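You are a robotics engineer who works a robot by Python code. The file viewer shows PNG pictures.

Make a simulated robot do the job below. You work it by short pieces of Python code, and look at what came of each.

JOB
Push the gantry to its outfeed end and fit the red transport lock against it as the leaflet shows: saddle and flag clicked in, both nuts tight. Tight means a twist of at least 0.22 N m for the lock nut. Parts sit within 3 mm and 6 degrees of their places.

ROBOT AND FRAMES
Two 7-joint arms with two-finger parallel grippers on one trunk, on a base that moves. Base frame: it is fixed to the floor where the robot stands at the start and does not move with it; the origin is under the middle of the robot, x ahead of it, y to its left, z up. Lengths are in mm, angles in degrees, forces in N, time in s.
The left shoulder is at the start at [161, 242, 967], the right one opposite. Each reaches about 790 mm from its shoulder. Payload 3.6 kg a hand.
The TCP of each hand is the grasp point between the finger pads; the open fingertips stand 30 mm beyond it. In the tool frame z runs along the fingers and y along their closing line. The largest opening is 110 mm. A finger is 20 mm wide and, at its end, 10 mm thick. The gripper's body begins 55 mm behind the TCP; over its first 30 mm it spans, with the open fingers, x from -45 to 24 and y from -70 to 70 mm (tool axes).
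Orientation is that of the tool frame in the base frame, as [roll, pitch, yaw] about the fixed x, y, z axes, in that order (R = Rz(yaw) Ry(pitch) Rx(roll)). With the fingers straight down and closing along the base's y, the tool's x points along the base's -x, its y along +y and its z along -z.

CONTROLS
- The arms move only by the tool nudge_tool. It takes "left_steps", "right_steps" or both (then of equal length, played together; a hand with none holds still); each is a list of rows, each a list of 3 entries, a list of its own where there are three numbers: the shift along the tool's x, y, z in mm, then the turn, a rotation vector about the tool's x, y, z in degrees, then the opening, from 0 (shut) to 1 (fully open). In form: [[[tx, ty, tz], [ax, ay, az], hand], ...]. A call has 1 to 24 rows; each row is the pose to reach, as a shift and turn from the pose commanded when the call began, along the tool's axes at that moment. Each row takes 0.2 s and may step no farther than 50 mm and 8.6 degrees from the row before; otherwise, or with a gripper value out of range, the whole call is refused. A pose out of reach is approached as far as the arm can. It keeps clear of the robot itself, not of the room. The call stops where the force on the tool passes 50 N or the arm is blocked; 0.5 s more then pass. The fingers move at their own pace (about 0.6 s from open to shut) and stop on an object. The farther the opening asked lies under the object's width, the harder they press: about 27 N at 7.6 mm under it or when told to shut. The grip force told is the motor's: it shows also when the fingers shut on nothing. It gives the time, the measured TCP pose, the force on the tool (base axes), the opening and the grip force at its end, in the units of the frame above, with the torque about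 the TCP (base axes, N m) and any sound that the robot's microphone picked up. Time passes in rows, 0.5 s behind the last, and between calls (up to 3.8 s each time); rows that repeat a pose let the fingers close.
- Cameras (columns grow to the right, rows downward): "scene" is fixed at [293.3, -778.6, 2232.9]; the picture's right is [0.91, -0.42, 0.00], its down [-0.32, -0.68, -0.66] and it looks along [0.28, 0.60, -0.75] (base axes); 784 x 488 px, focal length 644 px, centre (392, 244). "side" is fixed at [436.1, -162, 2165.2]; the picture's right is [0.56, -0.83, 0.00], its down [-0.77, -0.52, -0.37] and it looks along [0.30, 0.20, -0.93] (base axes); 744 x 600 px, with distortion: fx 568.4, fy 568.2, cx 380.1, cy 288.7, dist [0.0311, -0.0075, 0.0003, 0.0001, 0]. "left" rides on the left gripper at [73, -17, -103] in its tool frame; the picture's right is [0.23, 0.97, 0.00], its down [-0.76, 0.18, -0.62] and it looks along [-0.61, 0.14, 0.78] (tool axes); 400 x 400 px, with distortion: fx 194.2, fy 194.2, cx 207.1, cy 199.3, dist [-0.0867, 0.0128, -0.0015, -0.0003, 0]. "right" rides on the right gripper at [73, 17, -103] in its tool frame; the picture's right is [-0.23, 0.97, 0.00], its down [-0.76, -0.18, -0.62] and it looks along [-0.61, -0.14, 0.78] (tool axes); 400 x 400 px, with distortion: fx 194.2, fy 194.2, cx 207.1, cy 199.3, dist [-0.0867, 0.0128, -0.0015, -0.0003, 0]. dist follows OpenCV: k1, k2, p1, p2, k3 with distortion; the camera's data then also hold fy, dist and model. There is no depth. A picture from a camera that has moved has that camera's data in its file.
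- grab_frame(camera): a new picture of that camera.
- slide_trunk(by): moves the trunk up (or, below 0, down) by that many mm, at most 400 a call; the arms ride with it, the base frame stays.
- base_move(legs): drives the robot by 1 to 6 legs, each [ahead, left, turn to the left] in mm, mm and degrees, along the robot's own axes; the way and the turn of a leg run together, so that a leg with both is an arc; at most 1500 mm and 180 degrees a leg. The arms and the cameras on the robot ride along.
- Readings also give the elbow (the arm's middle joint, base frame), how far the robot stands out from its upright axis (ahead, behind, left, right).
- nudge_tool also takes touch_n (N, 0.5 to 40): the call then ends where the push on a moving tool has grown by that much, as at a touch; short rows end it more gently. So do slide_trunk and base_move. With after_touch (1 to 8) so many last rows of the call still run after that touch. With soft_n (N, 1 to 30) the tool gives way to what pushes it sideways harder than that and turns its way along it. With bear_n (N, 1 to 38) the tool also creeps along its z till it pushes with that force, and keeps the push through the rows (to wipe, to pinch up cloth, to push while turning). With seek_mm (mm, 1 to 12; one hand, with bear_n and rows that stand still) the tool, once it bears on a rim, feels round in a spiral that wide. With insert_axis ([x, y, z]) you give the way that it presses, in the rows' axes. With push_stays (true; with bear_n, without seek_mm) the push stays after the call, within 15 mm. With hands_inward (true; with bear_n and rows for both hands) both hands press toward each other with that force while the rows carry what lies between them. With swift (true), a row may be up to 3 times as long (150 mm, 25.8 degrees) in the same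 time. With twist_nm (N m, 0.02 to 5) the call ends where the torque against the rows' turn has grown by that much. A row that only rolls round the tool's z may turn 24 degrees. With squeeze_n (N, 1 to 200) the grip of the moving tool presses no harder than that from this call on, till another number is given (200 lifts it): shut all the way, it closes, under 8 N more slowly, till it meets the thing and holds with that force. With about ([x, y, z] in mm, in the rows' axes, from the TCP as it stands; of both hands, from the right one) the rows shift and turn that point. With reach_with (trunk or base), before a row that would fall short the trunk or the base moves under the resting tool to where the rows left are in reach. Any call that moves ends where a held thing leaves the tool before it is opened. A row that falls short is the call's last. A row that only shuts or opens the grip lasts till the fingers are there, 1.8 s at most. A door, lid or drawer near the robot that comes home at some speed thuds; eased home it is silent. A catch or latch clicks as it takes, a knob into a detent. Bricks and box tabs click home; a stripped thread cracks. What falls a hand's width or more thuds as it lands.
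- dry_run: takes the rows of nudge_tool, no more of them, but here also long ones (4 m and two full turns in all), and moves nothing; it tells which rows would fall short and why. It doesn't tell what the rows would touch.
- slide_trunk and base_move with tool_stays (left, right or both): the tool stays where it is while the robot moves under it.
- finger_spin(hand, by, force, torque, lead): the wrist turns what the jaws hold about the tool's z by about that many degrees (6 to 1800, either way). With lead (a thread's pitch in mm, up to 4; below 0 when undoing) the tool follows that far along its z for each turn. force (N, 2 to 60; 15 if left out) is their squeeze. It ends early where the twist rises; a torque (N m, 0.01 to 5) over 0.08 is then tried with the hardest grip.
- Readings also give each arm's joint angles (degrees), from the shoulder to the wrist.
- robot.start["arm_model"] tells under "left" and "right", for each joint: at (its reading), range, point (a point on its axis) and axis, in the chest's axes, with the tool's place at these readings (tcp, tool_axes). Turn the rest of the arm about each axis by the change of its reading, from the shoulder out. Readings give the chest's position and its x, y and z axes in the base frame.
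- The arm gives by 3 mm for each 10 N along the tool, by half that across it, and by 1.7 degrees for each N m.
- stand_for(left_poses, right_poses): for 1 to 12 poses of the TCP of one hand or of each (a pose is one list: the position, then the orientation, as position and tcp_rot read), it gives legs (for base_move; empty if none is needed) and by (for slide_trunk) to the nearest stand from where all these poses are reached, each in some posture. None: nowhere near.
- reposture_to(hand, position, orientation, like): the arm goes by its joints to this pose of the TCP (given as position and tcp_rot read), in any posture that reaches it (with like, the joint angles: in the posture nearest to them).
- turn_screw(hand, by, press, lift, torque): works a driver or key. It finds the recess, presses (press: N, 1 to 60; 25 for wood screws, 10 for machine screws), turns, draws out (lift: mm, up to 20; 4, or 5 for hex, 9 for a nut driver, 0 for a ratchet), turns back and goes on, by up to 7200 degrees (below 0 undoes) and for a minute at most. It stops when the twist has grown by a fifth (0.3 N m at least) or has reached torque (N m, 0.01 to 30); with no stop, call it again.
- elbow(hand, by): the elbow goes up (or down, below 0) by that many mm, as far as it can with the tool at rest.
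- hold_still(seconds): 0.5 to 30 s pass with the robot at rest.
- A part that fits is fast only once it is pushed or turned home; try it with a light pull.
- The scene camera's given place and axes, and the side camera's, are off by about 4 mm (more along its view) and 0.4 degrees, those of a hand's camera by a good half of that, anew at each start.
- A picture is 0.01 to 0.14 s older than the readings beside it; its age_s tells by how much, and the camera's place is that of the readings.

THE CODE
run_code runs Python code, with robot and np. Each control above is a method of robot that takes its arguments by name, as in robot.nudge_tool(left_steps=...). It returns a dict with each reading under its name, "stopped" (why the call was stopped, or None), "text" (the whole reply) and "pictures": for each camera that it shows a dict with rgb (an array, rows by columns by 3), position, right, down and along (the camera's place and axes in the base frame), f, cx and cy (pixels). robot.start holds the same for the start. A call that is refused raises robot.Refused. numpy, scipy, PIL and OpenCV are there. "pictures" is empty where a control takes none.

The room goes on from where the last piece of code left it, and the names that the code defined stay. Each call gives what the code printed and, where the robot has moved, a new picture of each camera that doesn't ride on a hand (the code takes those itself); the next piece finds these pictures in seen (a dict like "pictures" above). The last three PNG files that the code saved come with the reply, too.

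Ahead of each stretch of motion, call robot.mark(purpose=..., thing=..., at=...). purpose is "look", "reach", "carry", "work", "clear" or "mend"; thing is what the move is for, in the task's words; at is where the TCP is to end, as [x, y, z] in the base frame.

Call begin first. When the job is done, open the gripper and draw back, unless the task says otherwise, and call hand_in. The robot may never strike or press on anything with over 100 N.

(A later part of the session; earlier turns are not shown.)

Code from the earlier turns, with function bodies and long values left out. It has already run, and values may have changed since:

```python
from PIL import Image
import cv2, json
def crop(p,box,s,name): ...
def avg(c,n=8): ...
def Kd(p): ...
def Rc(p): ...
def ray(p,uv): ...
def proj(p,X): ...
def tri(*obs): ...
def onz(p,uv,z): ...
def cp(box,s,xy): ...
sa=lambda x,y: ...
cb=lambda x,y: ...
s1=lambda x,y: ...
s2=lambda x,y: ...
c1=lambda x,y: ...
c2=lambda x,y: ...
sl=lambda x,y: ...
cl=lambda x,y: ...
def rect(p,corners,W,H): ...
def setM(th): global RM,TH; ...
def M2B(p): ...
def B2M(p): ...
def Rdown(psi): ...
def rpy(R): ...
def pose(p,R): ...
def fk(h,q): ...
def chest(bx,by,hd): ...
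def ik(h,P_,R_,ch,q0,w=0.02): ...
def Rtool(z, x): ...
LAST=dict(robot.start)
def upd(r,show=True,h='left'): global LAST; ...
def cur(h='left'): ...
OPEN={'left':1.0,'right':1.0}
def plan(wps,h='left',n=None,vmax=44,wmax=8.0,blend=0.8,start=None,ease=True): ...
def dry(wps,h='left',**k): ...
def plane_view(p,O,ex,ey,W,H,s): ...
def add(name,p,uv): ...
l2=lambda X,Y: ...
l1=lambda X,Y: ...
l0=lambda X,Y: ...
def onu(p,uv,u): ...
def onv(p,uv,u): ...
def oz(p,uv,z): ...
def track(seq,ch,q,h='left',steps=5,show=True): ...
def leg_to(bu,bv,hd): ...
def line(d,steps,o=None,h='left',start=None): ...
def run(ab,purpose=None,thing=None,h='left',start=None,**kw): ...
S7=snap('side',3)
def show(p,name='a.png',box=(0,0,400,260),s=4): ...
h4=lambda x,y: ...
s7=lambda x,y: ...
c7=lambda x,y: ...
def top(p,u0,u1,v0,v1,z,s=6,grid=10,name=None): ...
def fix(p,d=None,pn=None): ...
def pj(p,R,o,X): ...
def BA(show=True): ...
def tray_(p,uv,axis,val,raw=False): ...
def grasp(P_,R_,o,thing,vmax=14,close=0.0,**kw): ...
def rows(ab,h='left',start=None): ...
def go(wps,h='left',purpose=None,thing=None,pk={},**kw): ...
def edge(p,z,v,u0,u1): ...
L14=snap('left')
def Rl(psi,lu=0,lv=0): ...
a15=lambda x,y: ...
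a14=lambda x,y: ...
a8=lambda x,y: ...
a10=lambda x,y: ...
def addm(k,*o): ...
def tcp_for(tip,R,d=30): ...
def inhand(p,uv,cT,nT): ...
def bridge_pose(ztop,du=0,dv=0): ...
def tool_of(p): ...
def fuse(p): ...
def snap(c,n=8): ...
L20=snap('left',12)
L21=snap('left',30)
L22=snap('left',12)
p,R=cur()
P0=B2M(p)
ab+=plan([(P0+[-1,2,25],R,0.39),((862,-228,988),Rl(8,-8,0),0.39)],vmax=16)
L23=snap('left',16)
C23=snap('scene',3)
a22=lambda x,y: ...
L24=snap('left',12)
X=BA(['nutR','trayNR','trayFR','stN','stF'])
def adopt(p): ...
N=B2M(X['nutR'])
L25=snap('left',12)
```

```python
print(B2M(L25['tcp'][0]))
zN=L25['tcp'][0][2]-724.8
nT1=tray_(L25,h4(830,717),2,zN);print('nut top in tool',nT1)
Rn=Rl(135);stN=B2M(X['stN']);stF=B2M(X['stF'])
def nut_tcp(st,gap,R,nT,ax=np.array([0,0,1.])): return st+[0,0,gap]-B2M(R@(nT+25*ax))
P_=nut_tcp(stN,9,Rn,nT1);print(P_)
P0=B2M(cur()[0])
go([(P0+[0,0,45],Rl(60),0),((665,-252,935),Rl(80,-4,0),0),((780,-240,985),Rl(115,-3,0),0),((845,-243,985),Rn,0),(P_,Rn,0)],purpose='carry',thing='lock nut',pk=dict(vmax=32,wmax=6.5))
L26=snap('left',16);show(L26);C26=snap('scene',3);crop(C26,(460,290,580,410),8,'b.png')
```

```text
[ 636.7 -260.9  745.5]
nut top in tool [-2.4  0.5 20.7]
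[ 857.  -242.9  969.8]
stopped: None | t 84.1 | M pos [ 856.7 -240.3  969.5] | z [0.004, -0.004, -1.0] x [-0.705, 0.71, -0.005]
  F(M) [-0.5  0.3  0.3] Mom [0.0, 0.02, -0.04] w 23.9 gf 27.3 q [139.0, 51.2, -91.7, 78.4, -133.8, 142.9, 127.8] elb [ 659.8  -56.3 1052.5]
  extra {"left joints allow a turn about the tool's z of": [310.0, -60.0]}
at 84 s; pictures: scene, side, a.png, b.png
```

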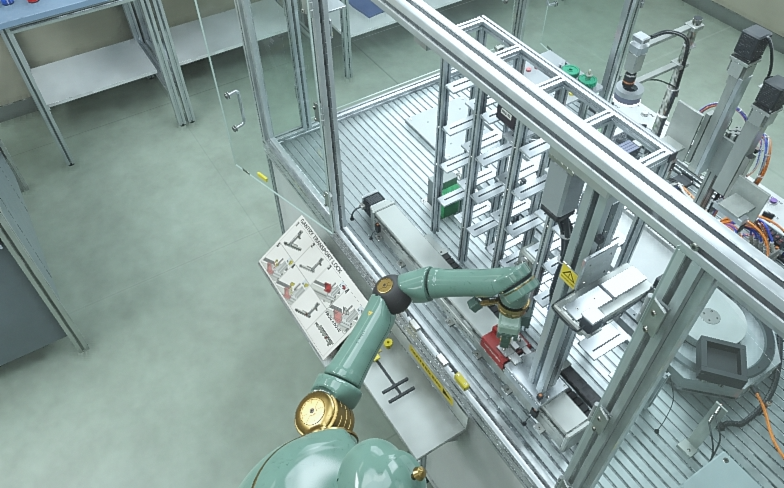

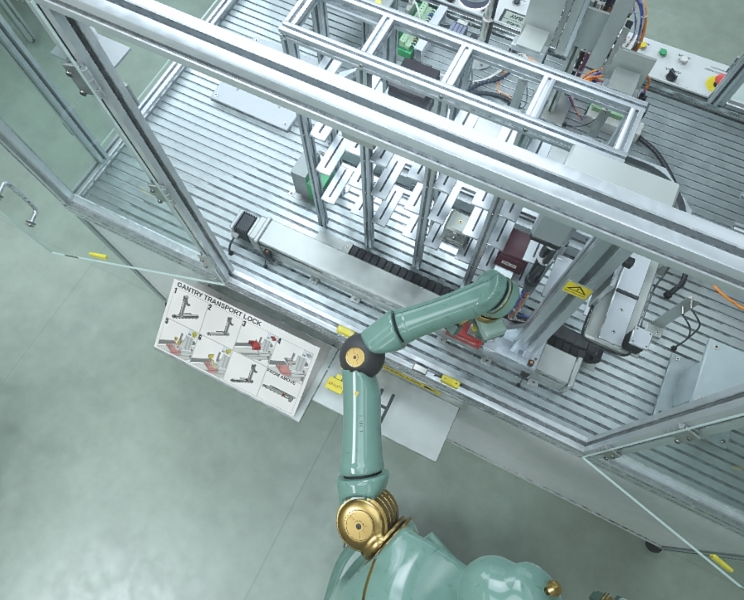

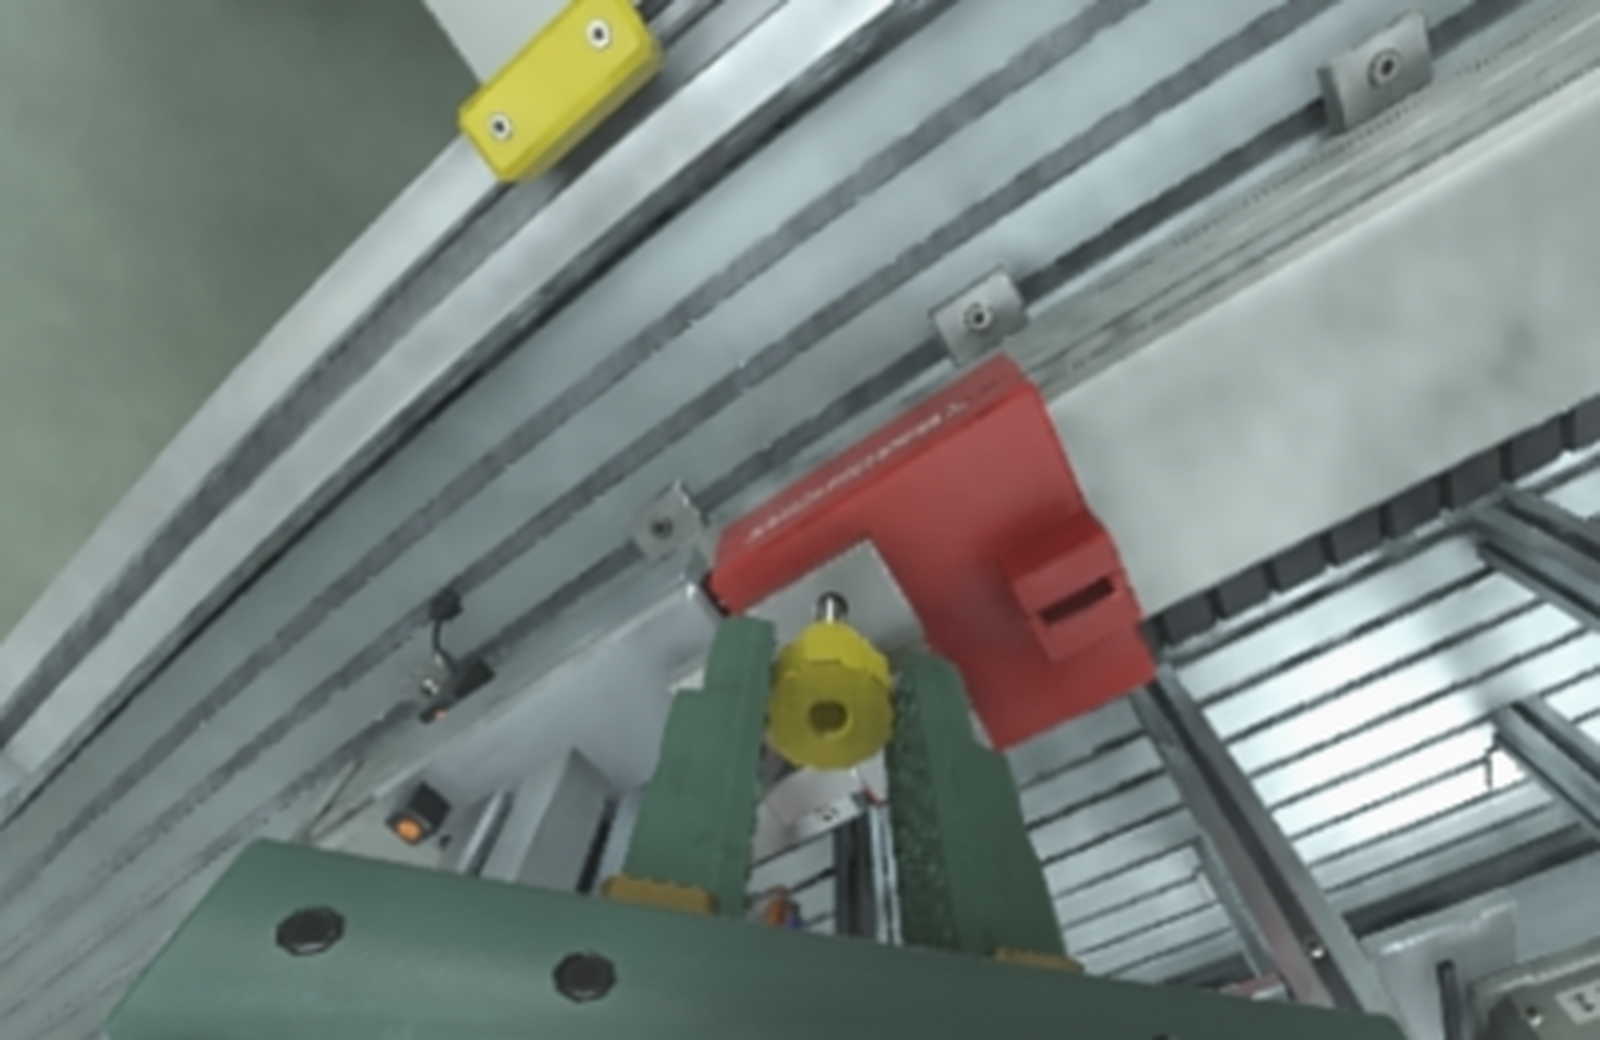

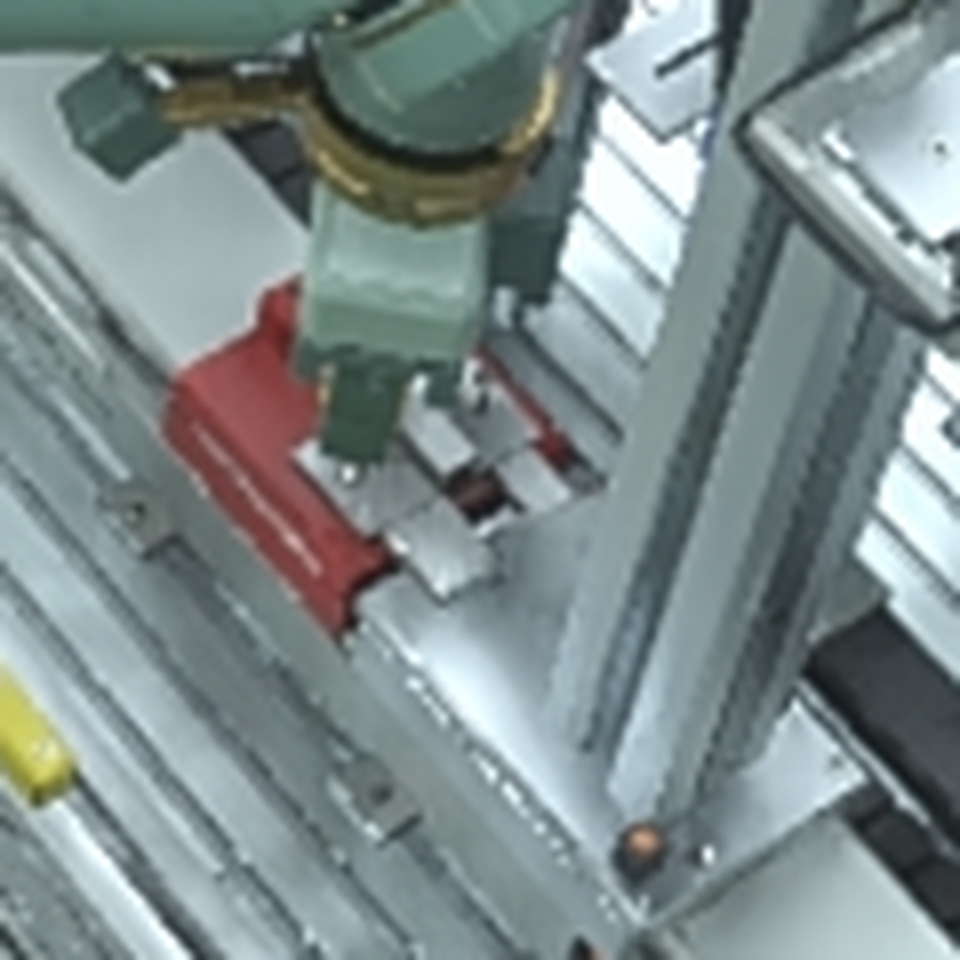

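```python
for k,uv in {'ysw1':(499,127),'ysw2':(599,34),'clamp2':(978,317),'clamp1':(660,527),'sensG2':(408,828),'slotP':(1077,603),'sadA':(1159,680),'sadB':(1042,391),'screwF':(828,817)}.items(): add(k,L26,h4(*uv))
for k,uv in {'trayFR':(1272,655),'lab':(1359,401),'lab2':(1513,466)}.items(): add(k,L25,h4(*uv))
X=BA(['stN','stF','slotP','nutR'])
adopt(L25);zN=cur()[0][2]-X['nutR'][2];adopt(L26)
nT1=tray_(L26,h4(829,716),2,zN);t,R=cur();print('nut in tool',nT1,'bottom',B2M(t+R@(nT1+[0,0,25])),'stud',B2M(X['stN']),'hole',oz(L26,h4(831,607),898.3))
def toolview(p,z,half=16,s=25,c=(0,0),R2=np.eye(3)):
    t,R=p['tcp'];O=t+R@np.array([c[0],c[1],z]);R=R@R2
    im=plane_view(fix(p,pn=np.zeros(6)),O+R@np.array([half,-half,0]),R[:,1],-R[:,0],2*half,2*half,s).copy()
    for rr in (3.5,12): cv2.circle(im,(half*s,half*s),int(rr*s),(255,0,0),1)
    return im
Image.fromarray(np.hstack([toolview(L26,zN,c=nT1[:2]),top(L26,843,875,-260,-228,898.3,25,5)])).save('a.png')
```

```text
side [2.91, 2.01, 0.34, 0.09, 0.14, 0.02] sd [2.89, 2.87, 1.6, 0.12, 0.12, 0.07]
scene [2.57, 1.72, -0.35, 0.08, -0.32, 0.25] sd [3.23, 3.12, 2.28, 0.1, 0.1, 0.08]
left [-0.06, -0.32, 0.29, 0.16, 0.0, -0.01] sd [0.25, 0.38, 0.36, 0.07, 0.06, 0.05]
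nutR [ 638.3 -263.2  725.3] sd [0.3 0.2 0.8] [0.2, 0.2, 0.0, 0.3, 0.2, 0.3, 0.2, 0.7, 0.2, 0.7]
slotP [ 883.5 -193.   909. ] sd [0.2 0.2 0.6] [0.2, 0.3, 0.1, 0.2, 0.2, 0.1, 0.4]
stN [ 859.2 -243.9  915.9] sd [0.4 0.4 1.1] [0.4, 0.6, 0.5]
stF [ 907.4 -244.   916.5] sd [0.4 0.5 2.3] [0.1, 0.1]
hand at [ 636.6 -260.7  745.4]
hand at [ 856.7 -241.4  969.4]
nut in tool [-2.1  0.1 20.1] bottom [ 858.3 -243.1  924.4] stud [ 859.2 -243.9  915.9] hole [ 859.8 -243.7  898.3]
at 84 s; pictures: a.png
```

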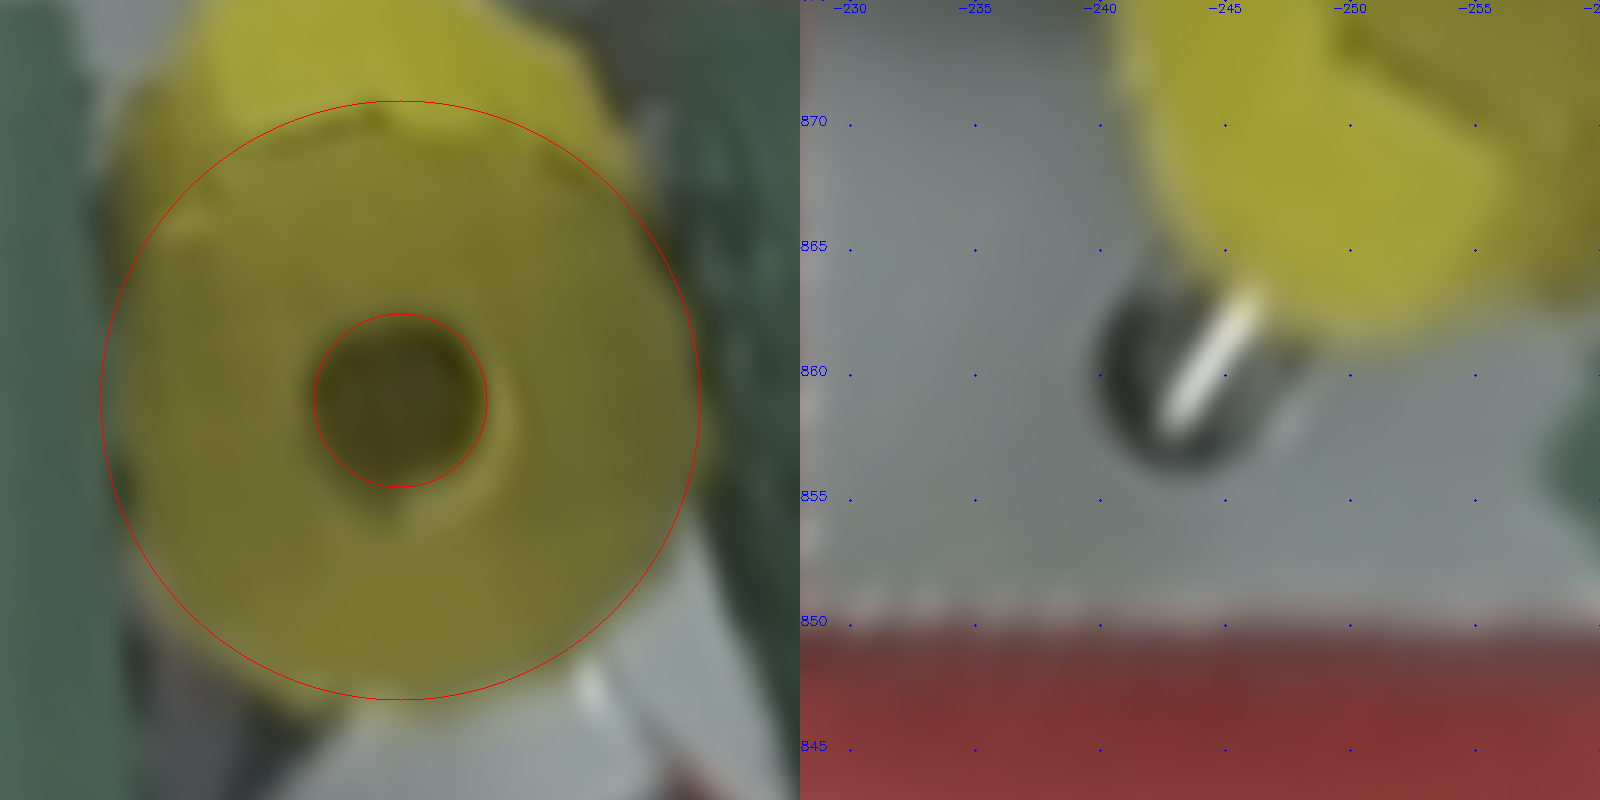

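```python
nT1=np.array([-2.5,0.2,20.1])
P0=B2M(cur()[0]);R=cur()[1];d=np.array([0.8,-0.5,0])
ab=[(M2B(P0+d+[0,0,-z]),R,0) for z in np.cumsum([2,2,2]+[1.5]*15)]
r=run(ab,'carry','lock nut',touch_n=4)
L27=snap('left',12);show(L27);t,R=cur();print('bottom',B2M(t+R@(nT1+[0,0,25])),'hole',oz(L27,h4(831,607),898.3))
```

```text
stopped: stopped in row 15 (left hand): the force on the tool changed by as much as was asked; the commanded pose now lies on the row's line, as far along as the tool got | t 87.5 | M pos [ 857.  -241.8  949. ] | z [0.002, -0.005, -1.0] x [-0.702, 0.712, -0.005]
  F(M) [ 0.7 -1.9 -0.7] Mom [-0.0, -0.01, -0.05] w 23.9 gf 26.5 q [135.4, 52.3, -89.6, 80.7, -133.4, 140.2, 130.7] elb [ 662.9  -54.1 1037.4]
  extra {"left joints allow a turn about the tool's z of": [310.0, -60.0], 'stopped in row 15 (left hand)': "the force on the tool changed by as much as was asked; the commanded pose now lies on the row's line, as far along as the tool got"}
bottom [ 859.4 -244.1  903.5] hole [ 852.5 -239.3  898.3]
at 88 s; pictures: scene, side, a.png
```

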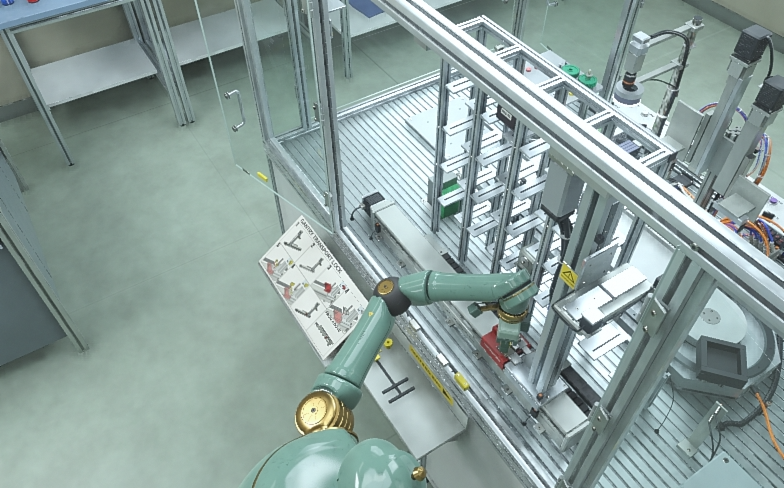

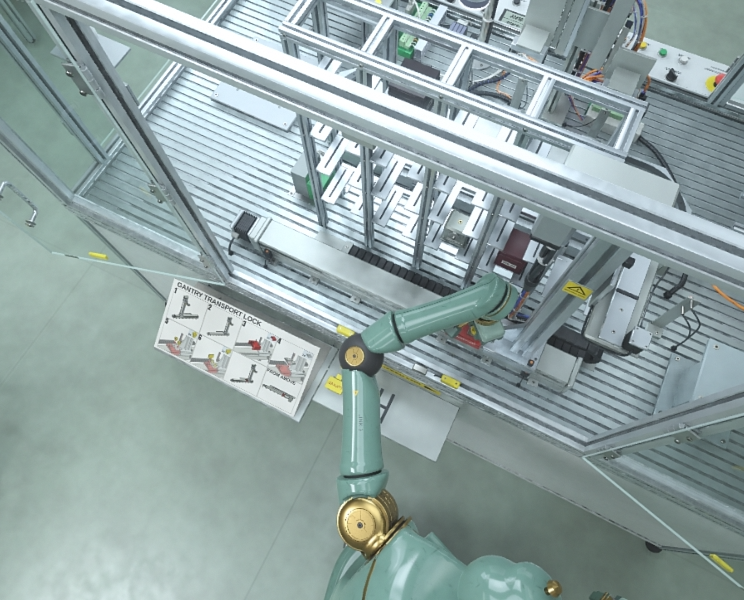

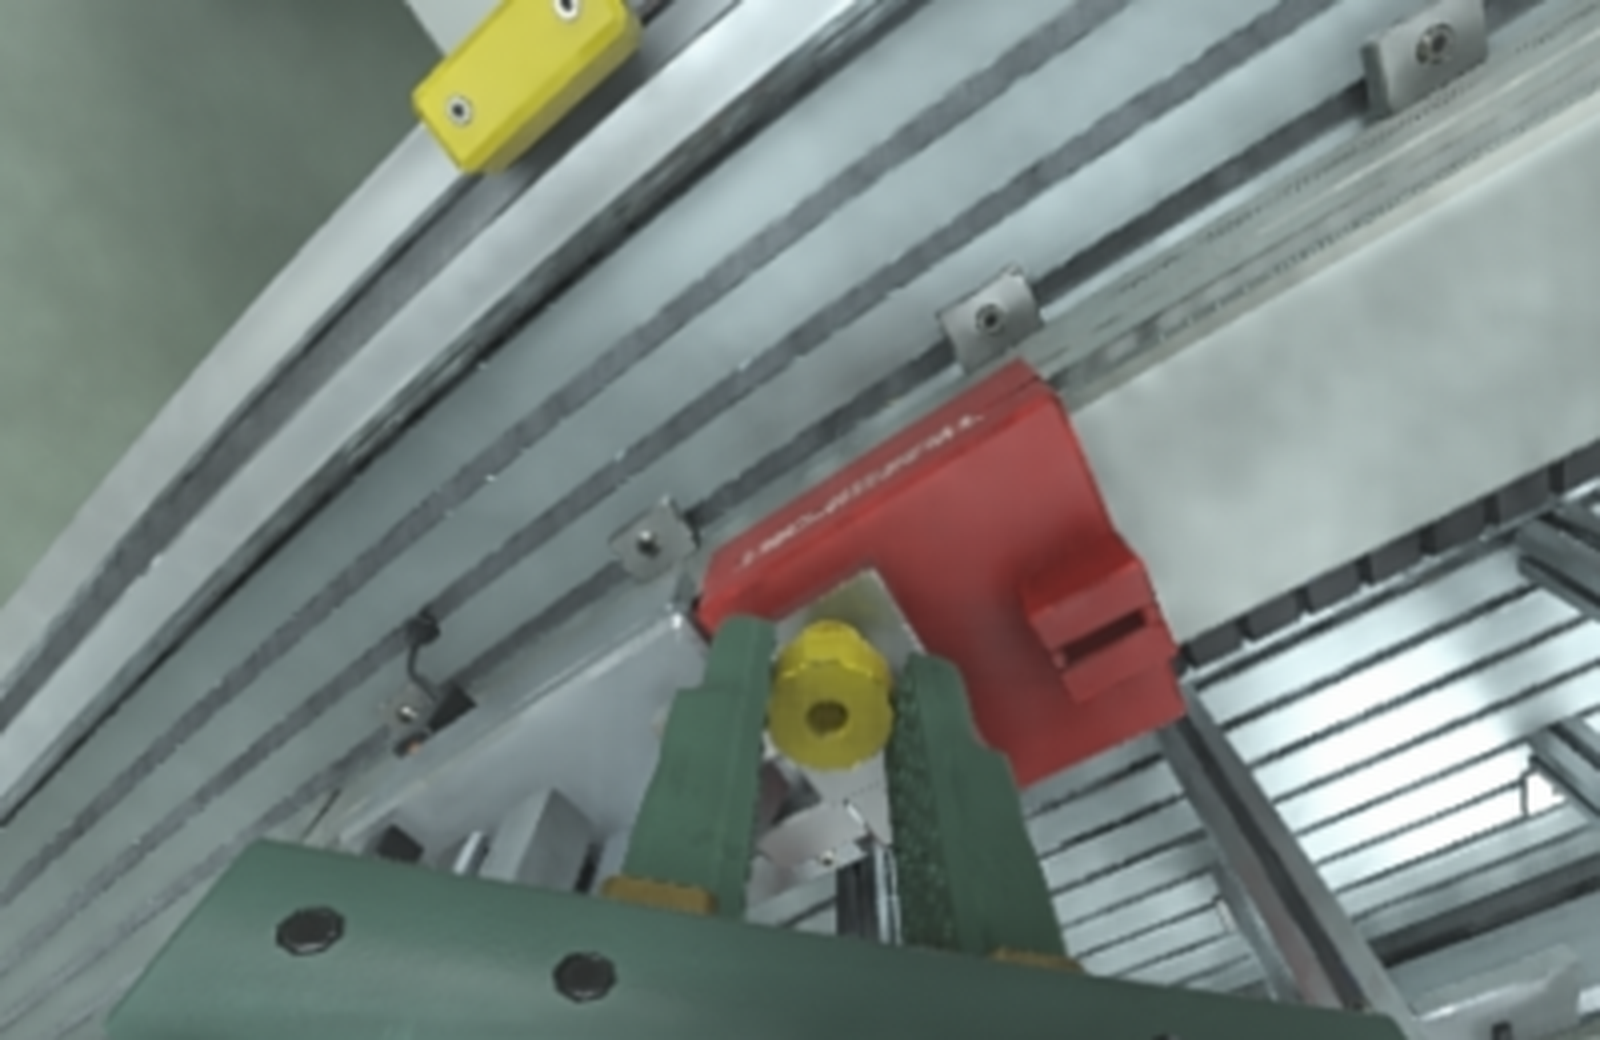

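```python
robot.mark(purpose='work',thing='lock nut',at=cur()[0].tolist())
rw=[[[0,0,0],[0,0,float(a)],0.0] for a in np.cumsum([4]+[8.2]*14+[2])]
r=upd(robot.nudge_tool(left_steps=rw,about=[-2.4,0.1,0],bear_n=3,twist_nm=0.15))
L28=snap('left',12);show(L28);t,R=cur();print('bottom',B2M(t+R@(nT1+[0,0,25])))
```

```text
stopped: None | t 91.0 | M pos [ 861.7 -242.8  949.4] | z [-0.002, -0.006, -1.0] x [0.969, 0.249, -0.003]
  F(M) [-0.7 -2.9  1.1] Mom [-0.04, -0.0, 0.04] w 23.9 gf 27.1 q [144.9, 50.8, -105.1, 79.2, -118.5, 128.6, 15.9] elb [ 652.8  -54.4 1067.9]
  extra {"left joints allow a turn about the tool's z of": [190.0, -180.0]}
bottom [ 859.8 -243.7  903.5]
at 91 s; pictures: scene, side, a.png
```

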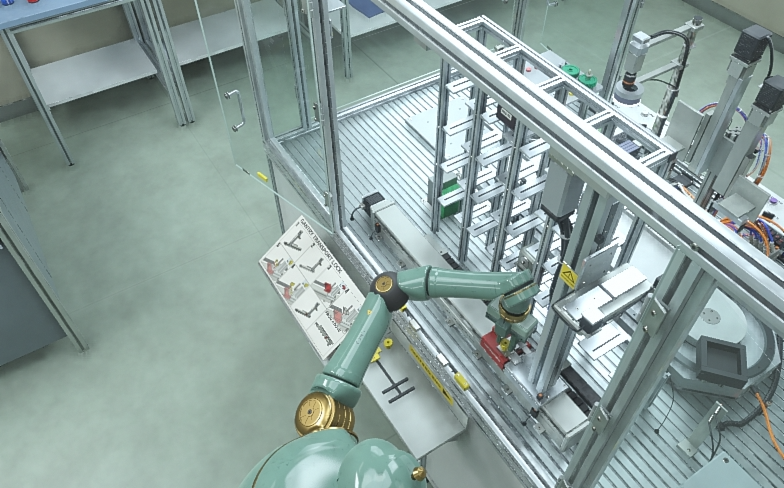

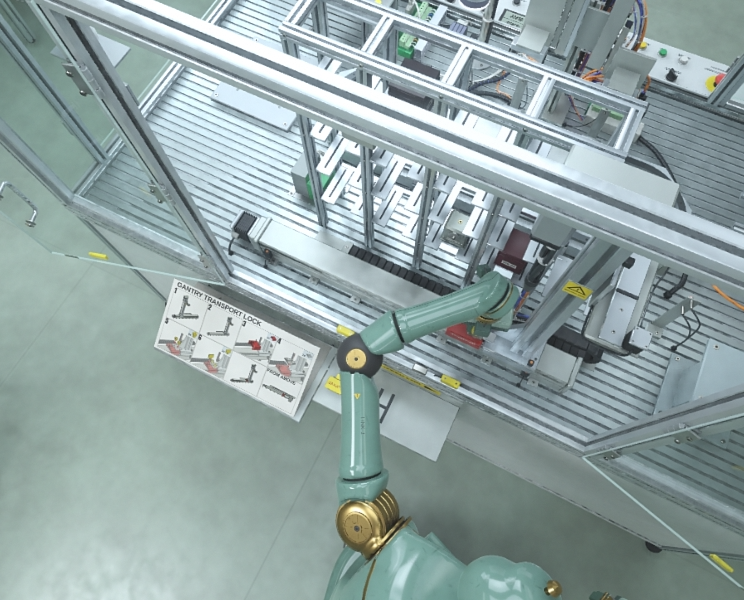

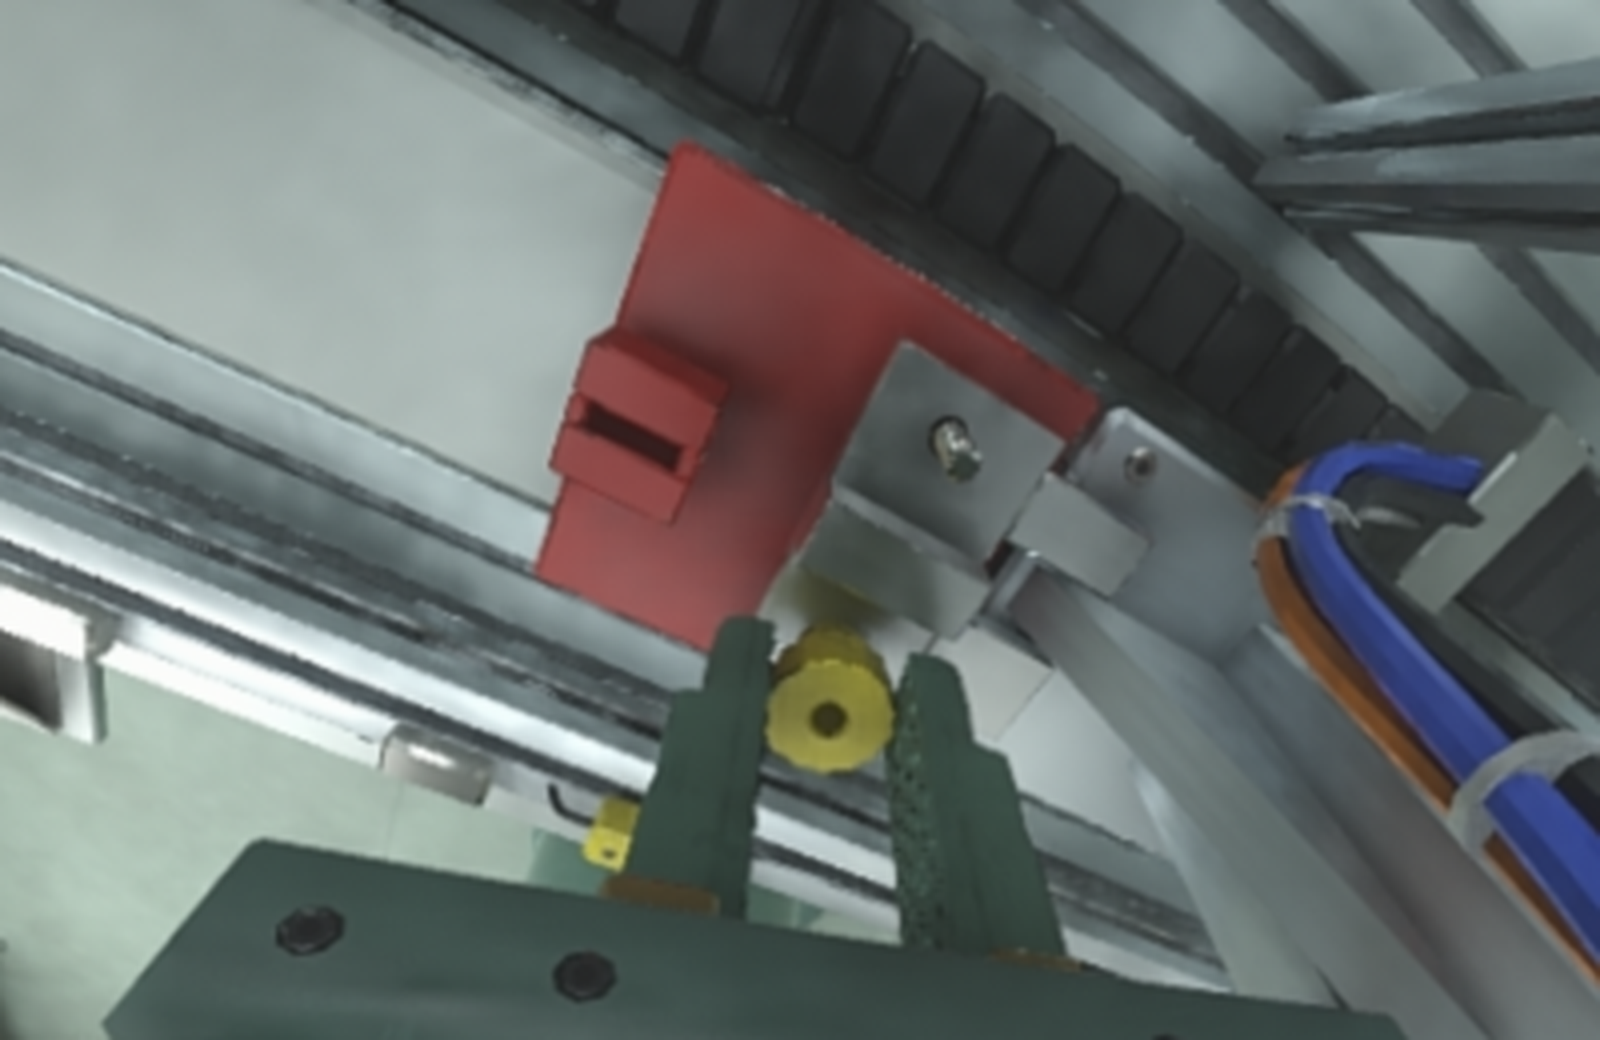

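```python
p,R=cur();sh=(np.array([-2.6,0.1,0])+R.T@M2B((-0.1,-0.4,0))).tolist()
rw=[[[0,0,0],[0,0,0],0.30],[sh,[0,0,-7],0.30]]+[[sh,[0,0,-float(a)],0.30] for a in (28,51,74,97,120,138,145)]
r=upd(robot.nudge_tool(left_steps=rw));OPEN['left']=0.3
L29=snap('left',12);show(L29,'a.png')
r=upd(robot.finger_spin(hand='left',by=150,force=15,lead=1.0,torque=0.3));print(r['text'])
L30=snap('left',12);show(L30,'b.png')
```

```text
stopped: None | t 93.5 | M pos [ 859.3 -243.6  948.4] | z [-0.001, -0.003, -1.0] x [-0.935, 0.353, 0.0]
  F(M) [-1.  -0.4 -0.1] Mom [-0.03, 0.01, -0.04] w 32.9 gf 0.0 q [132.4, 51.8, -85.2, 80.0, -138.2, 143.8, 152.7] elb [ 666.2  -55.9 1032. ]
  extra {"left joints allow a turn about the tool's z of": [330.0, -30.0]}
stopped: None | t 99.1 | M pos [ 858.8 -244.6  948.7] | z [0.002, 0.0, -1.0] x [0.988, 0.155, 0.002]
  F(M) [ 0.1 -0.2 -0.2] Mom [0.0, 0.0, -0.01] w 37.6 gf 0.2 q [145.0, 51.1, -105.2, 80.4, -118.4, 128.3, 11.5] elb [ 653.9  -49.5 1067.4]
  extra {'left_mean force': [0.59, 0.51, 0.11], 'right_mean force': [-0.18, -0.14, 0.0], 'fingers rolled': 150.0, 'strokes': 2}
clock: 99.1
left_position: [882.9, -133.5, 948.7]
left_tcp_rot: [180.0, -0.1, 16.2]
left_contact_force: [0.1, -0.2, -0.2]
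left_mean force: [0.59, 0.51, 0.11]
left_moment: [0.0, 0.0, -0.01]
left_gripper_width: 37.6
left_gripper_force: 0.2
left_joint angles: [145.0, 51.1, -105.2, 80.4, -118.4, 128.3, 11.5]
left_elbow: [654.9, 34.0, 1067.4]
right_position: [542.7, -693.9, 805.0]
right_tcp_rot: [179.9, -0.1, 167.4]
right_contact_force: [0.6, -0.3, -0.2]
right_mean force: [-0.18, -0.14, 0.0]
right_moment: [0.0, -0.05, 0.0]
right_gripper_width: 110.1
right_gripper_force: 0.1
right_joint angles: [144.1, 70.0, -114.0, 143.6, -112.1, 102.4, -140.9]
right_elbow: [369.9, -923.1, 1013.5]
trunk travel left (down, up): [-82.0, 681.0]
robot x, y, heading: [207.4, -350.5, -12.5]
stands out: [694.0, 304.0, 536.0, 590.0]
chest position: [348.7, -380.7, 969.1]
chest axes: [[0.8929, -0.1986, -0.404], [0.2172, 0.9761, 0.0001], [0.3943, -0.0878, 0.9148]]
fingers rolled: 150.0
strokes: 2
at 99 s; pictures: scene, side, a.png, b.png
```

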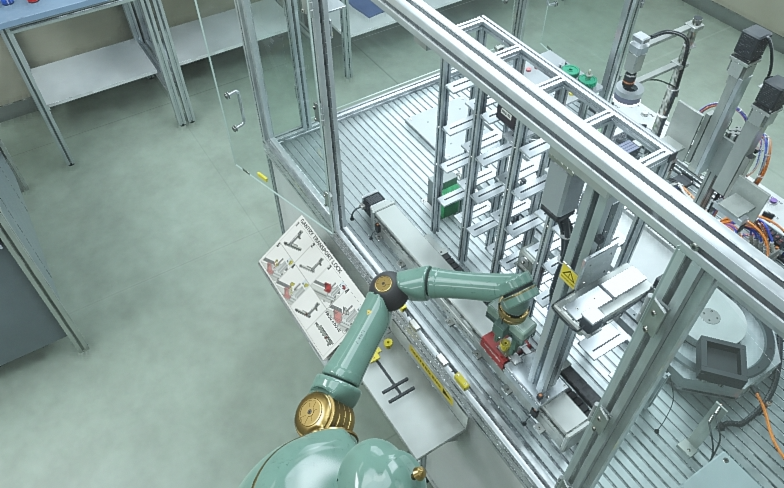

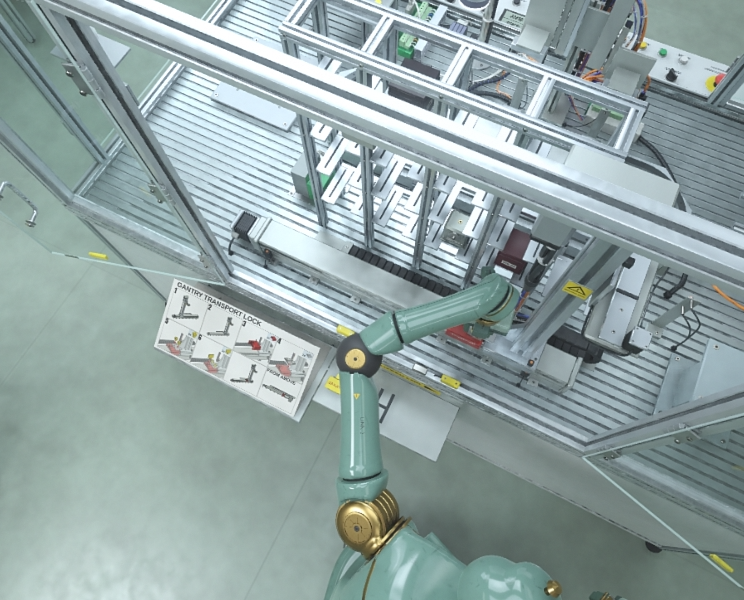

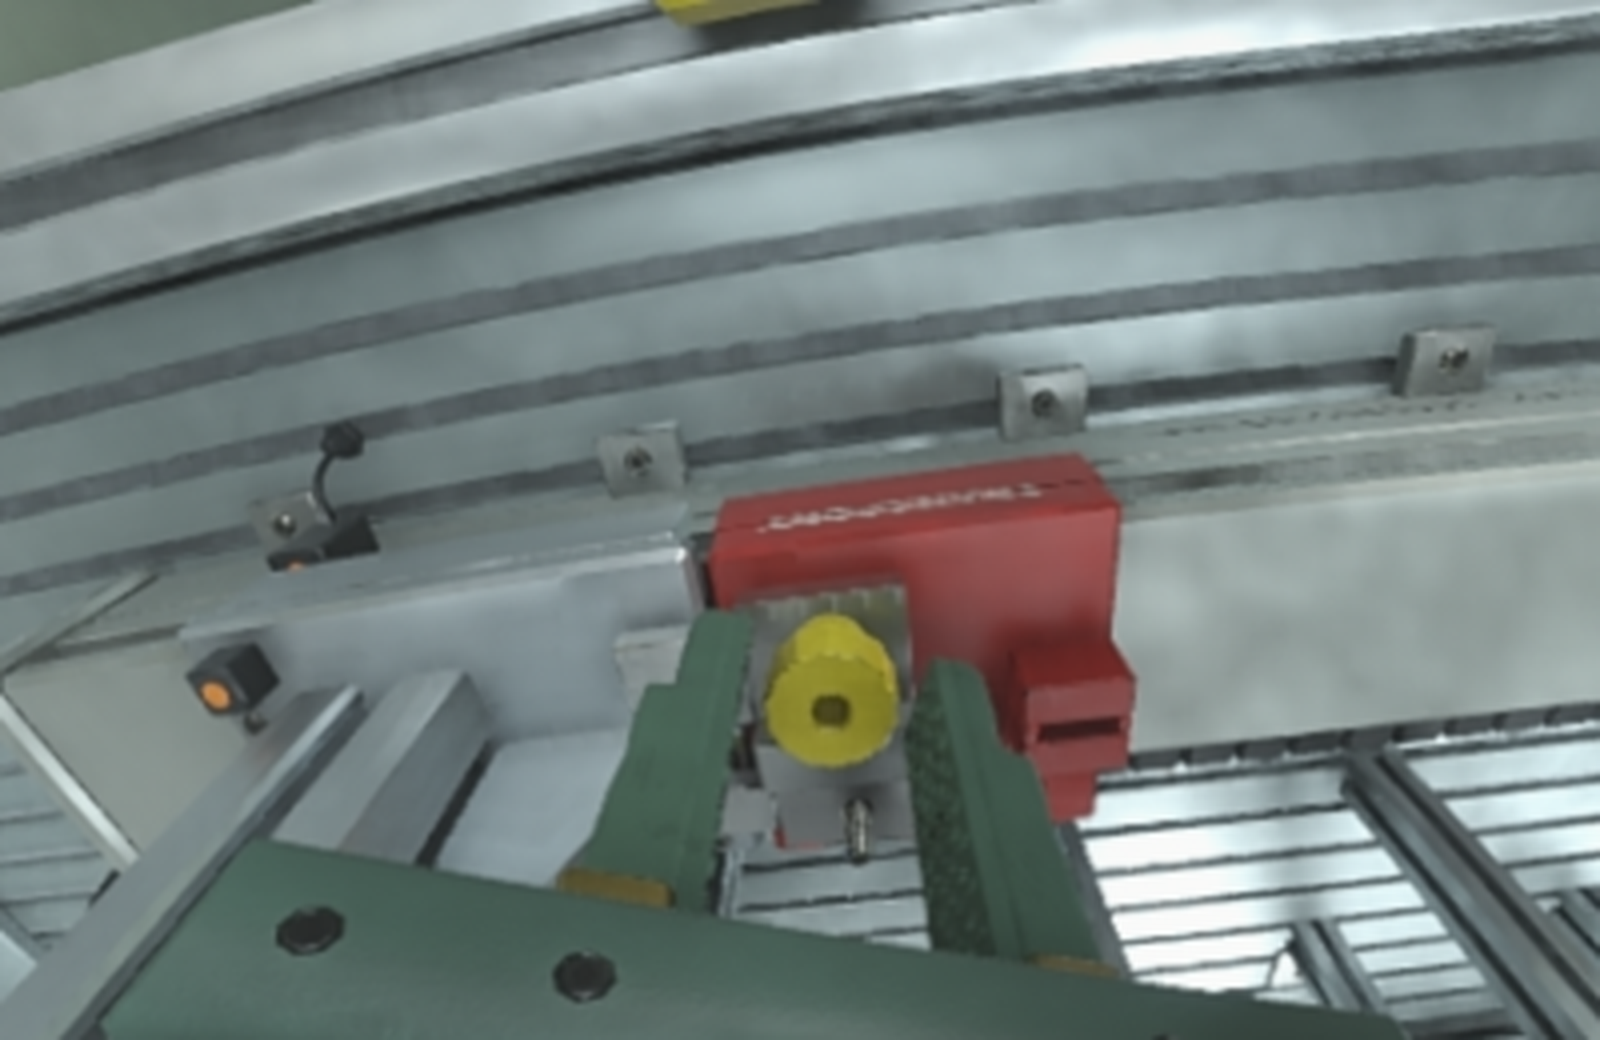

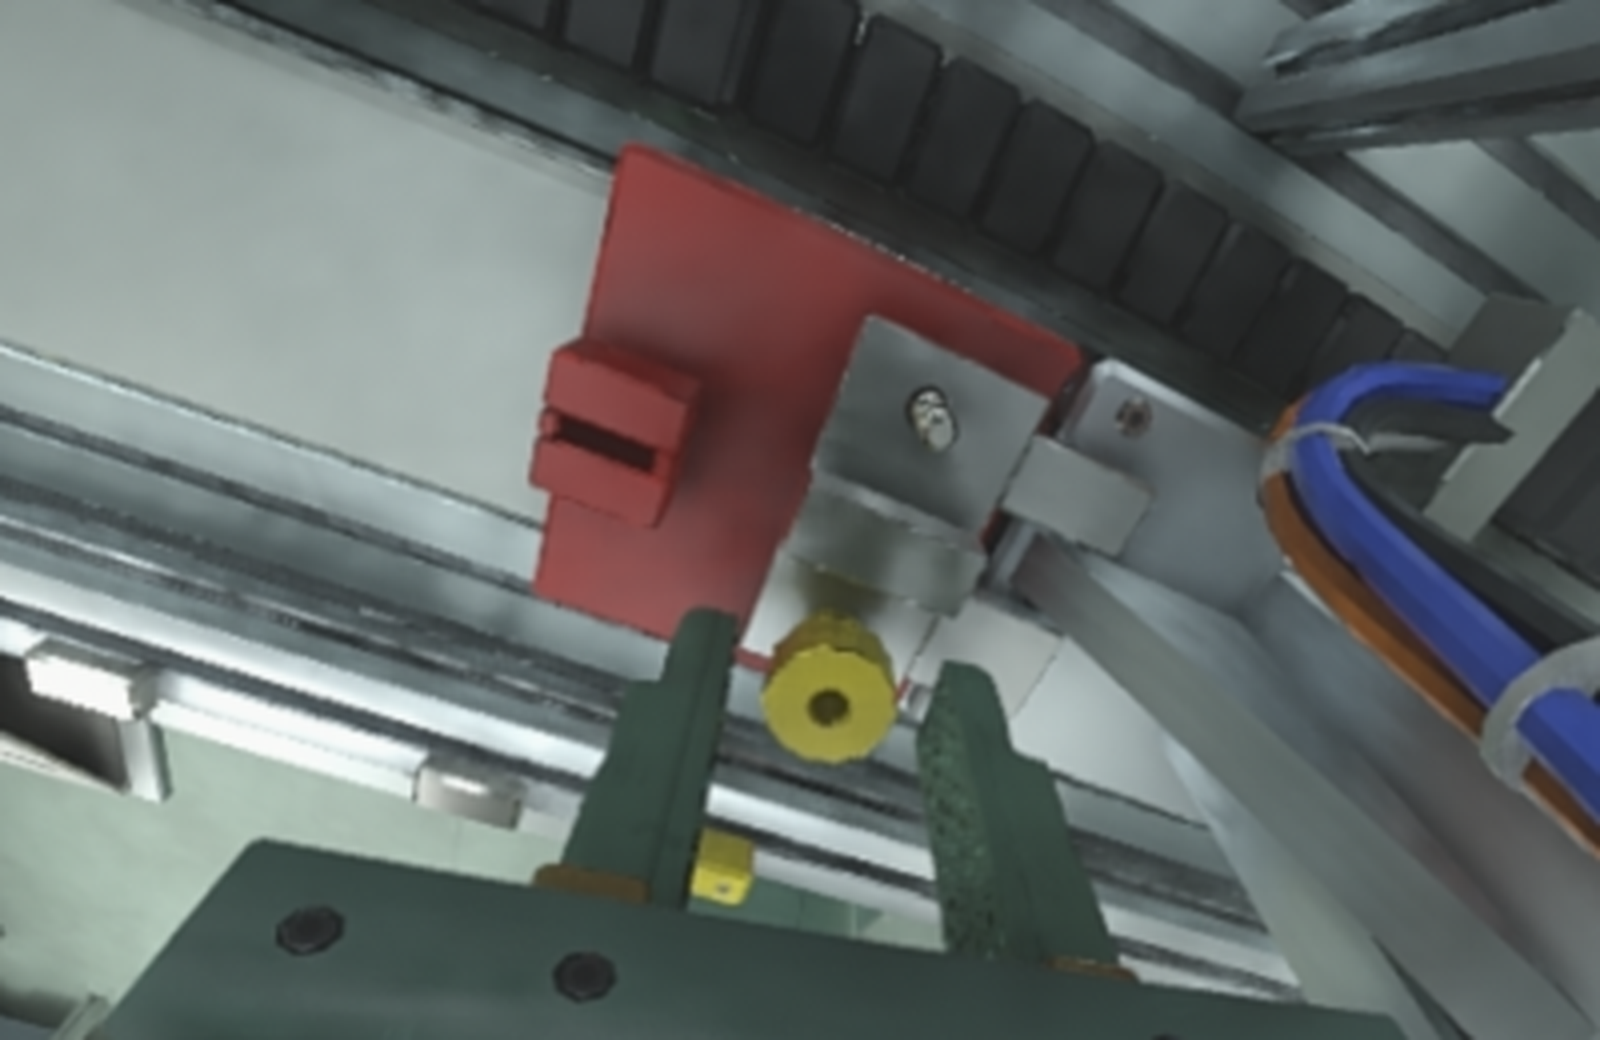

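```python
BACK=[8,31,54,77,100,123,143,150];FWD=[142,119,96,73,50,27,8,0]
def stroke(dz0=0.0,push=0.9,back=BACK,fwd=FWD,twist=0.12,sq=15,sh=(0,0)):
    rw=[[[0,0,0],[0,0,0],0.30]] if LAST['left_gripper_width']<28 else []
    rw+=[[[sh[0],sh[1],dz0],[0,0,-float(a)],0.30] for a in back]
    rw+=[[[sh[0],sh[1],dz0],[0,0,-float(back[-1])],0.0]]
    rw+=[[[sh[0],sh[1],dz0+push],[0,0,-float(a)],0.0] for a in fwd]
    r=upd(robot.nudge_tool(left_steps=rw,twist_nm=twist,squeeze_n=sq),show=False);OPEN['left']=0
    p,R=cur();x=B2M(R[:,0])
    print('t',r['clock'],B2M(p),'psi %.1f'%np.degrees(np.arctan2(x[1],x[0])),'F',B2M(r['left_contact_force']),'M',r['left_moment'],'w',r['left_gripper_width'],r['left_gripper_force'],r.get('heard'),r['stopped'])
    return r
robot.mark(purpose='work',thing='lock nut',at=cur()[0].tolist())
r=stroke()
if not r['stopped']: r=stroke(-0.5)
L31=snap('left',12);show(L31,'a.png')
```

```text
t 103.7 [ 859.9 -243.8  947.2] psi 9.3 F [ 1.8 -0.1  2.3] M [0.0, 0.03, 0.03] w 23.7 13.2 None None
t 108.9 [ 858.6 -242.8  945.6] psi 9.1 F [ 1.1  1.1 -0.7] M [0.03, -0.06, 0.03] w 23.7 12.9 None None
at 109 s; pictures: scene, side, a.png
```

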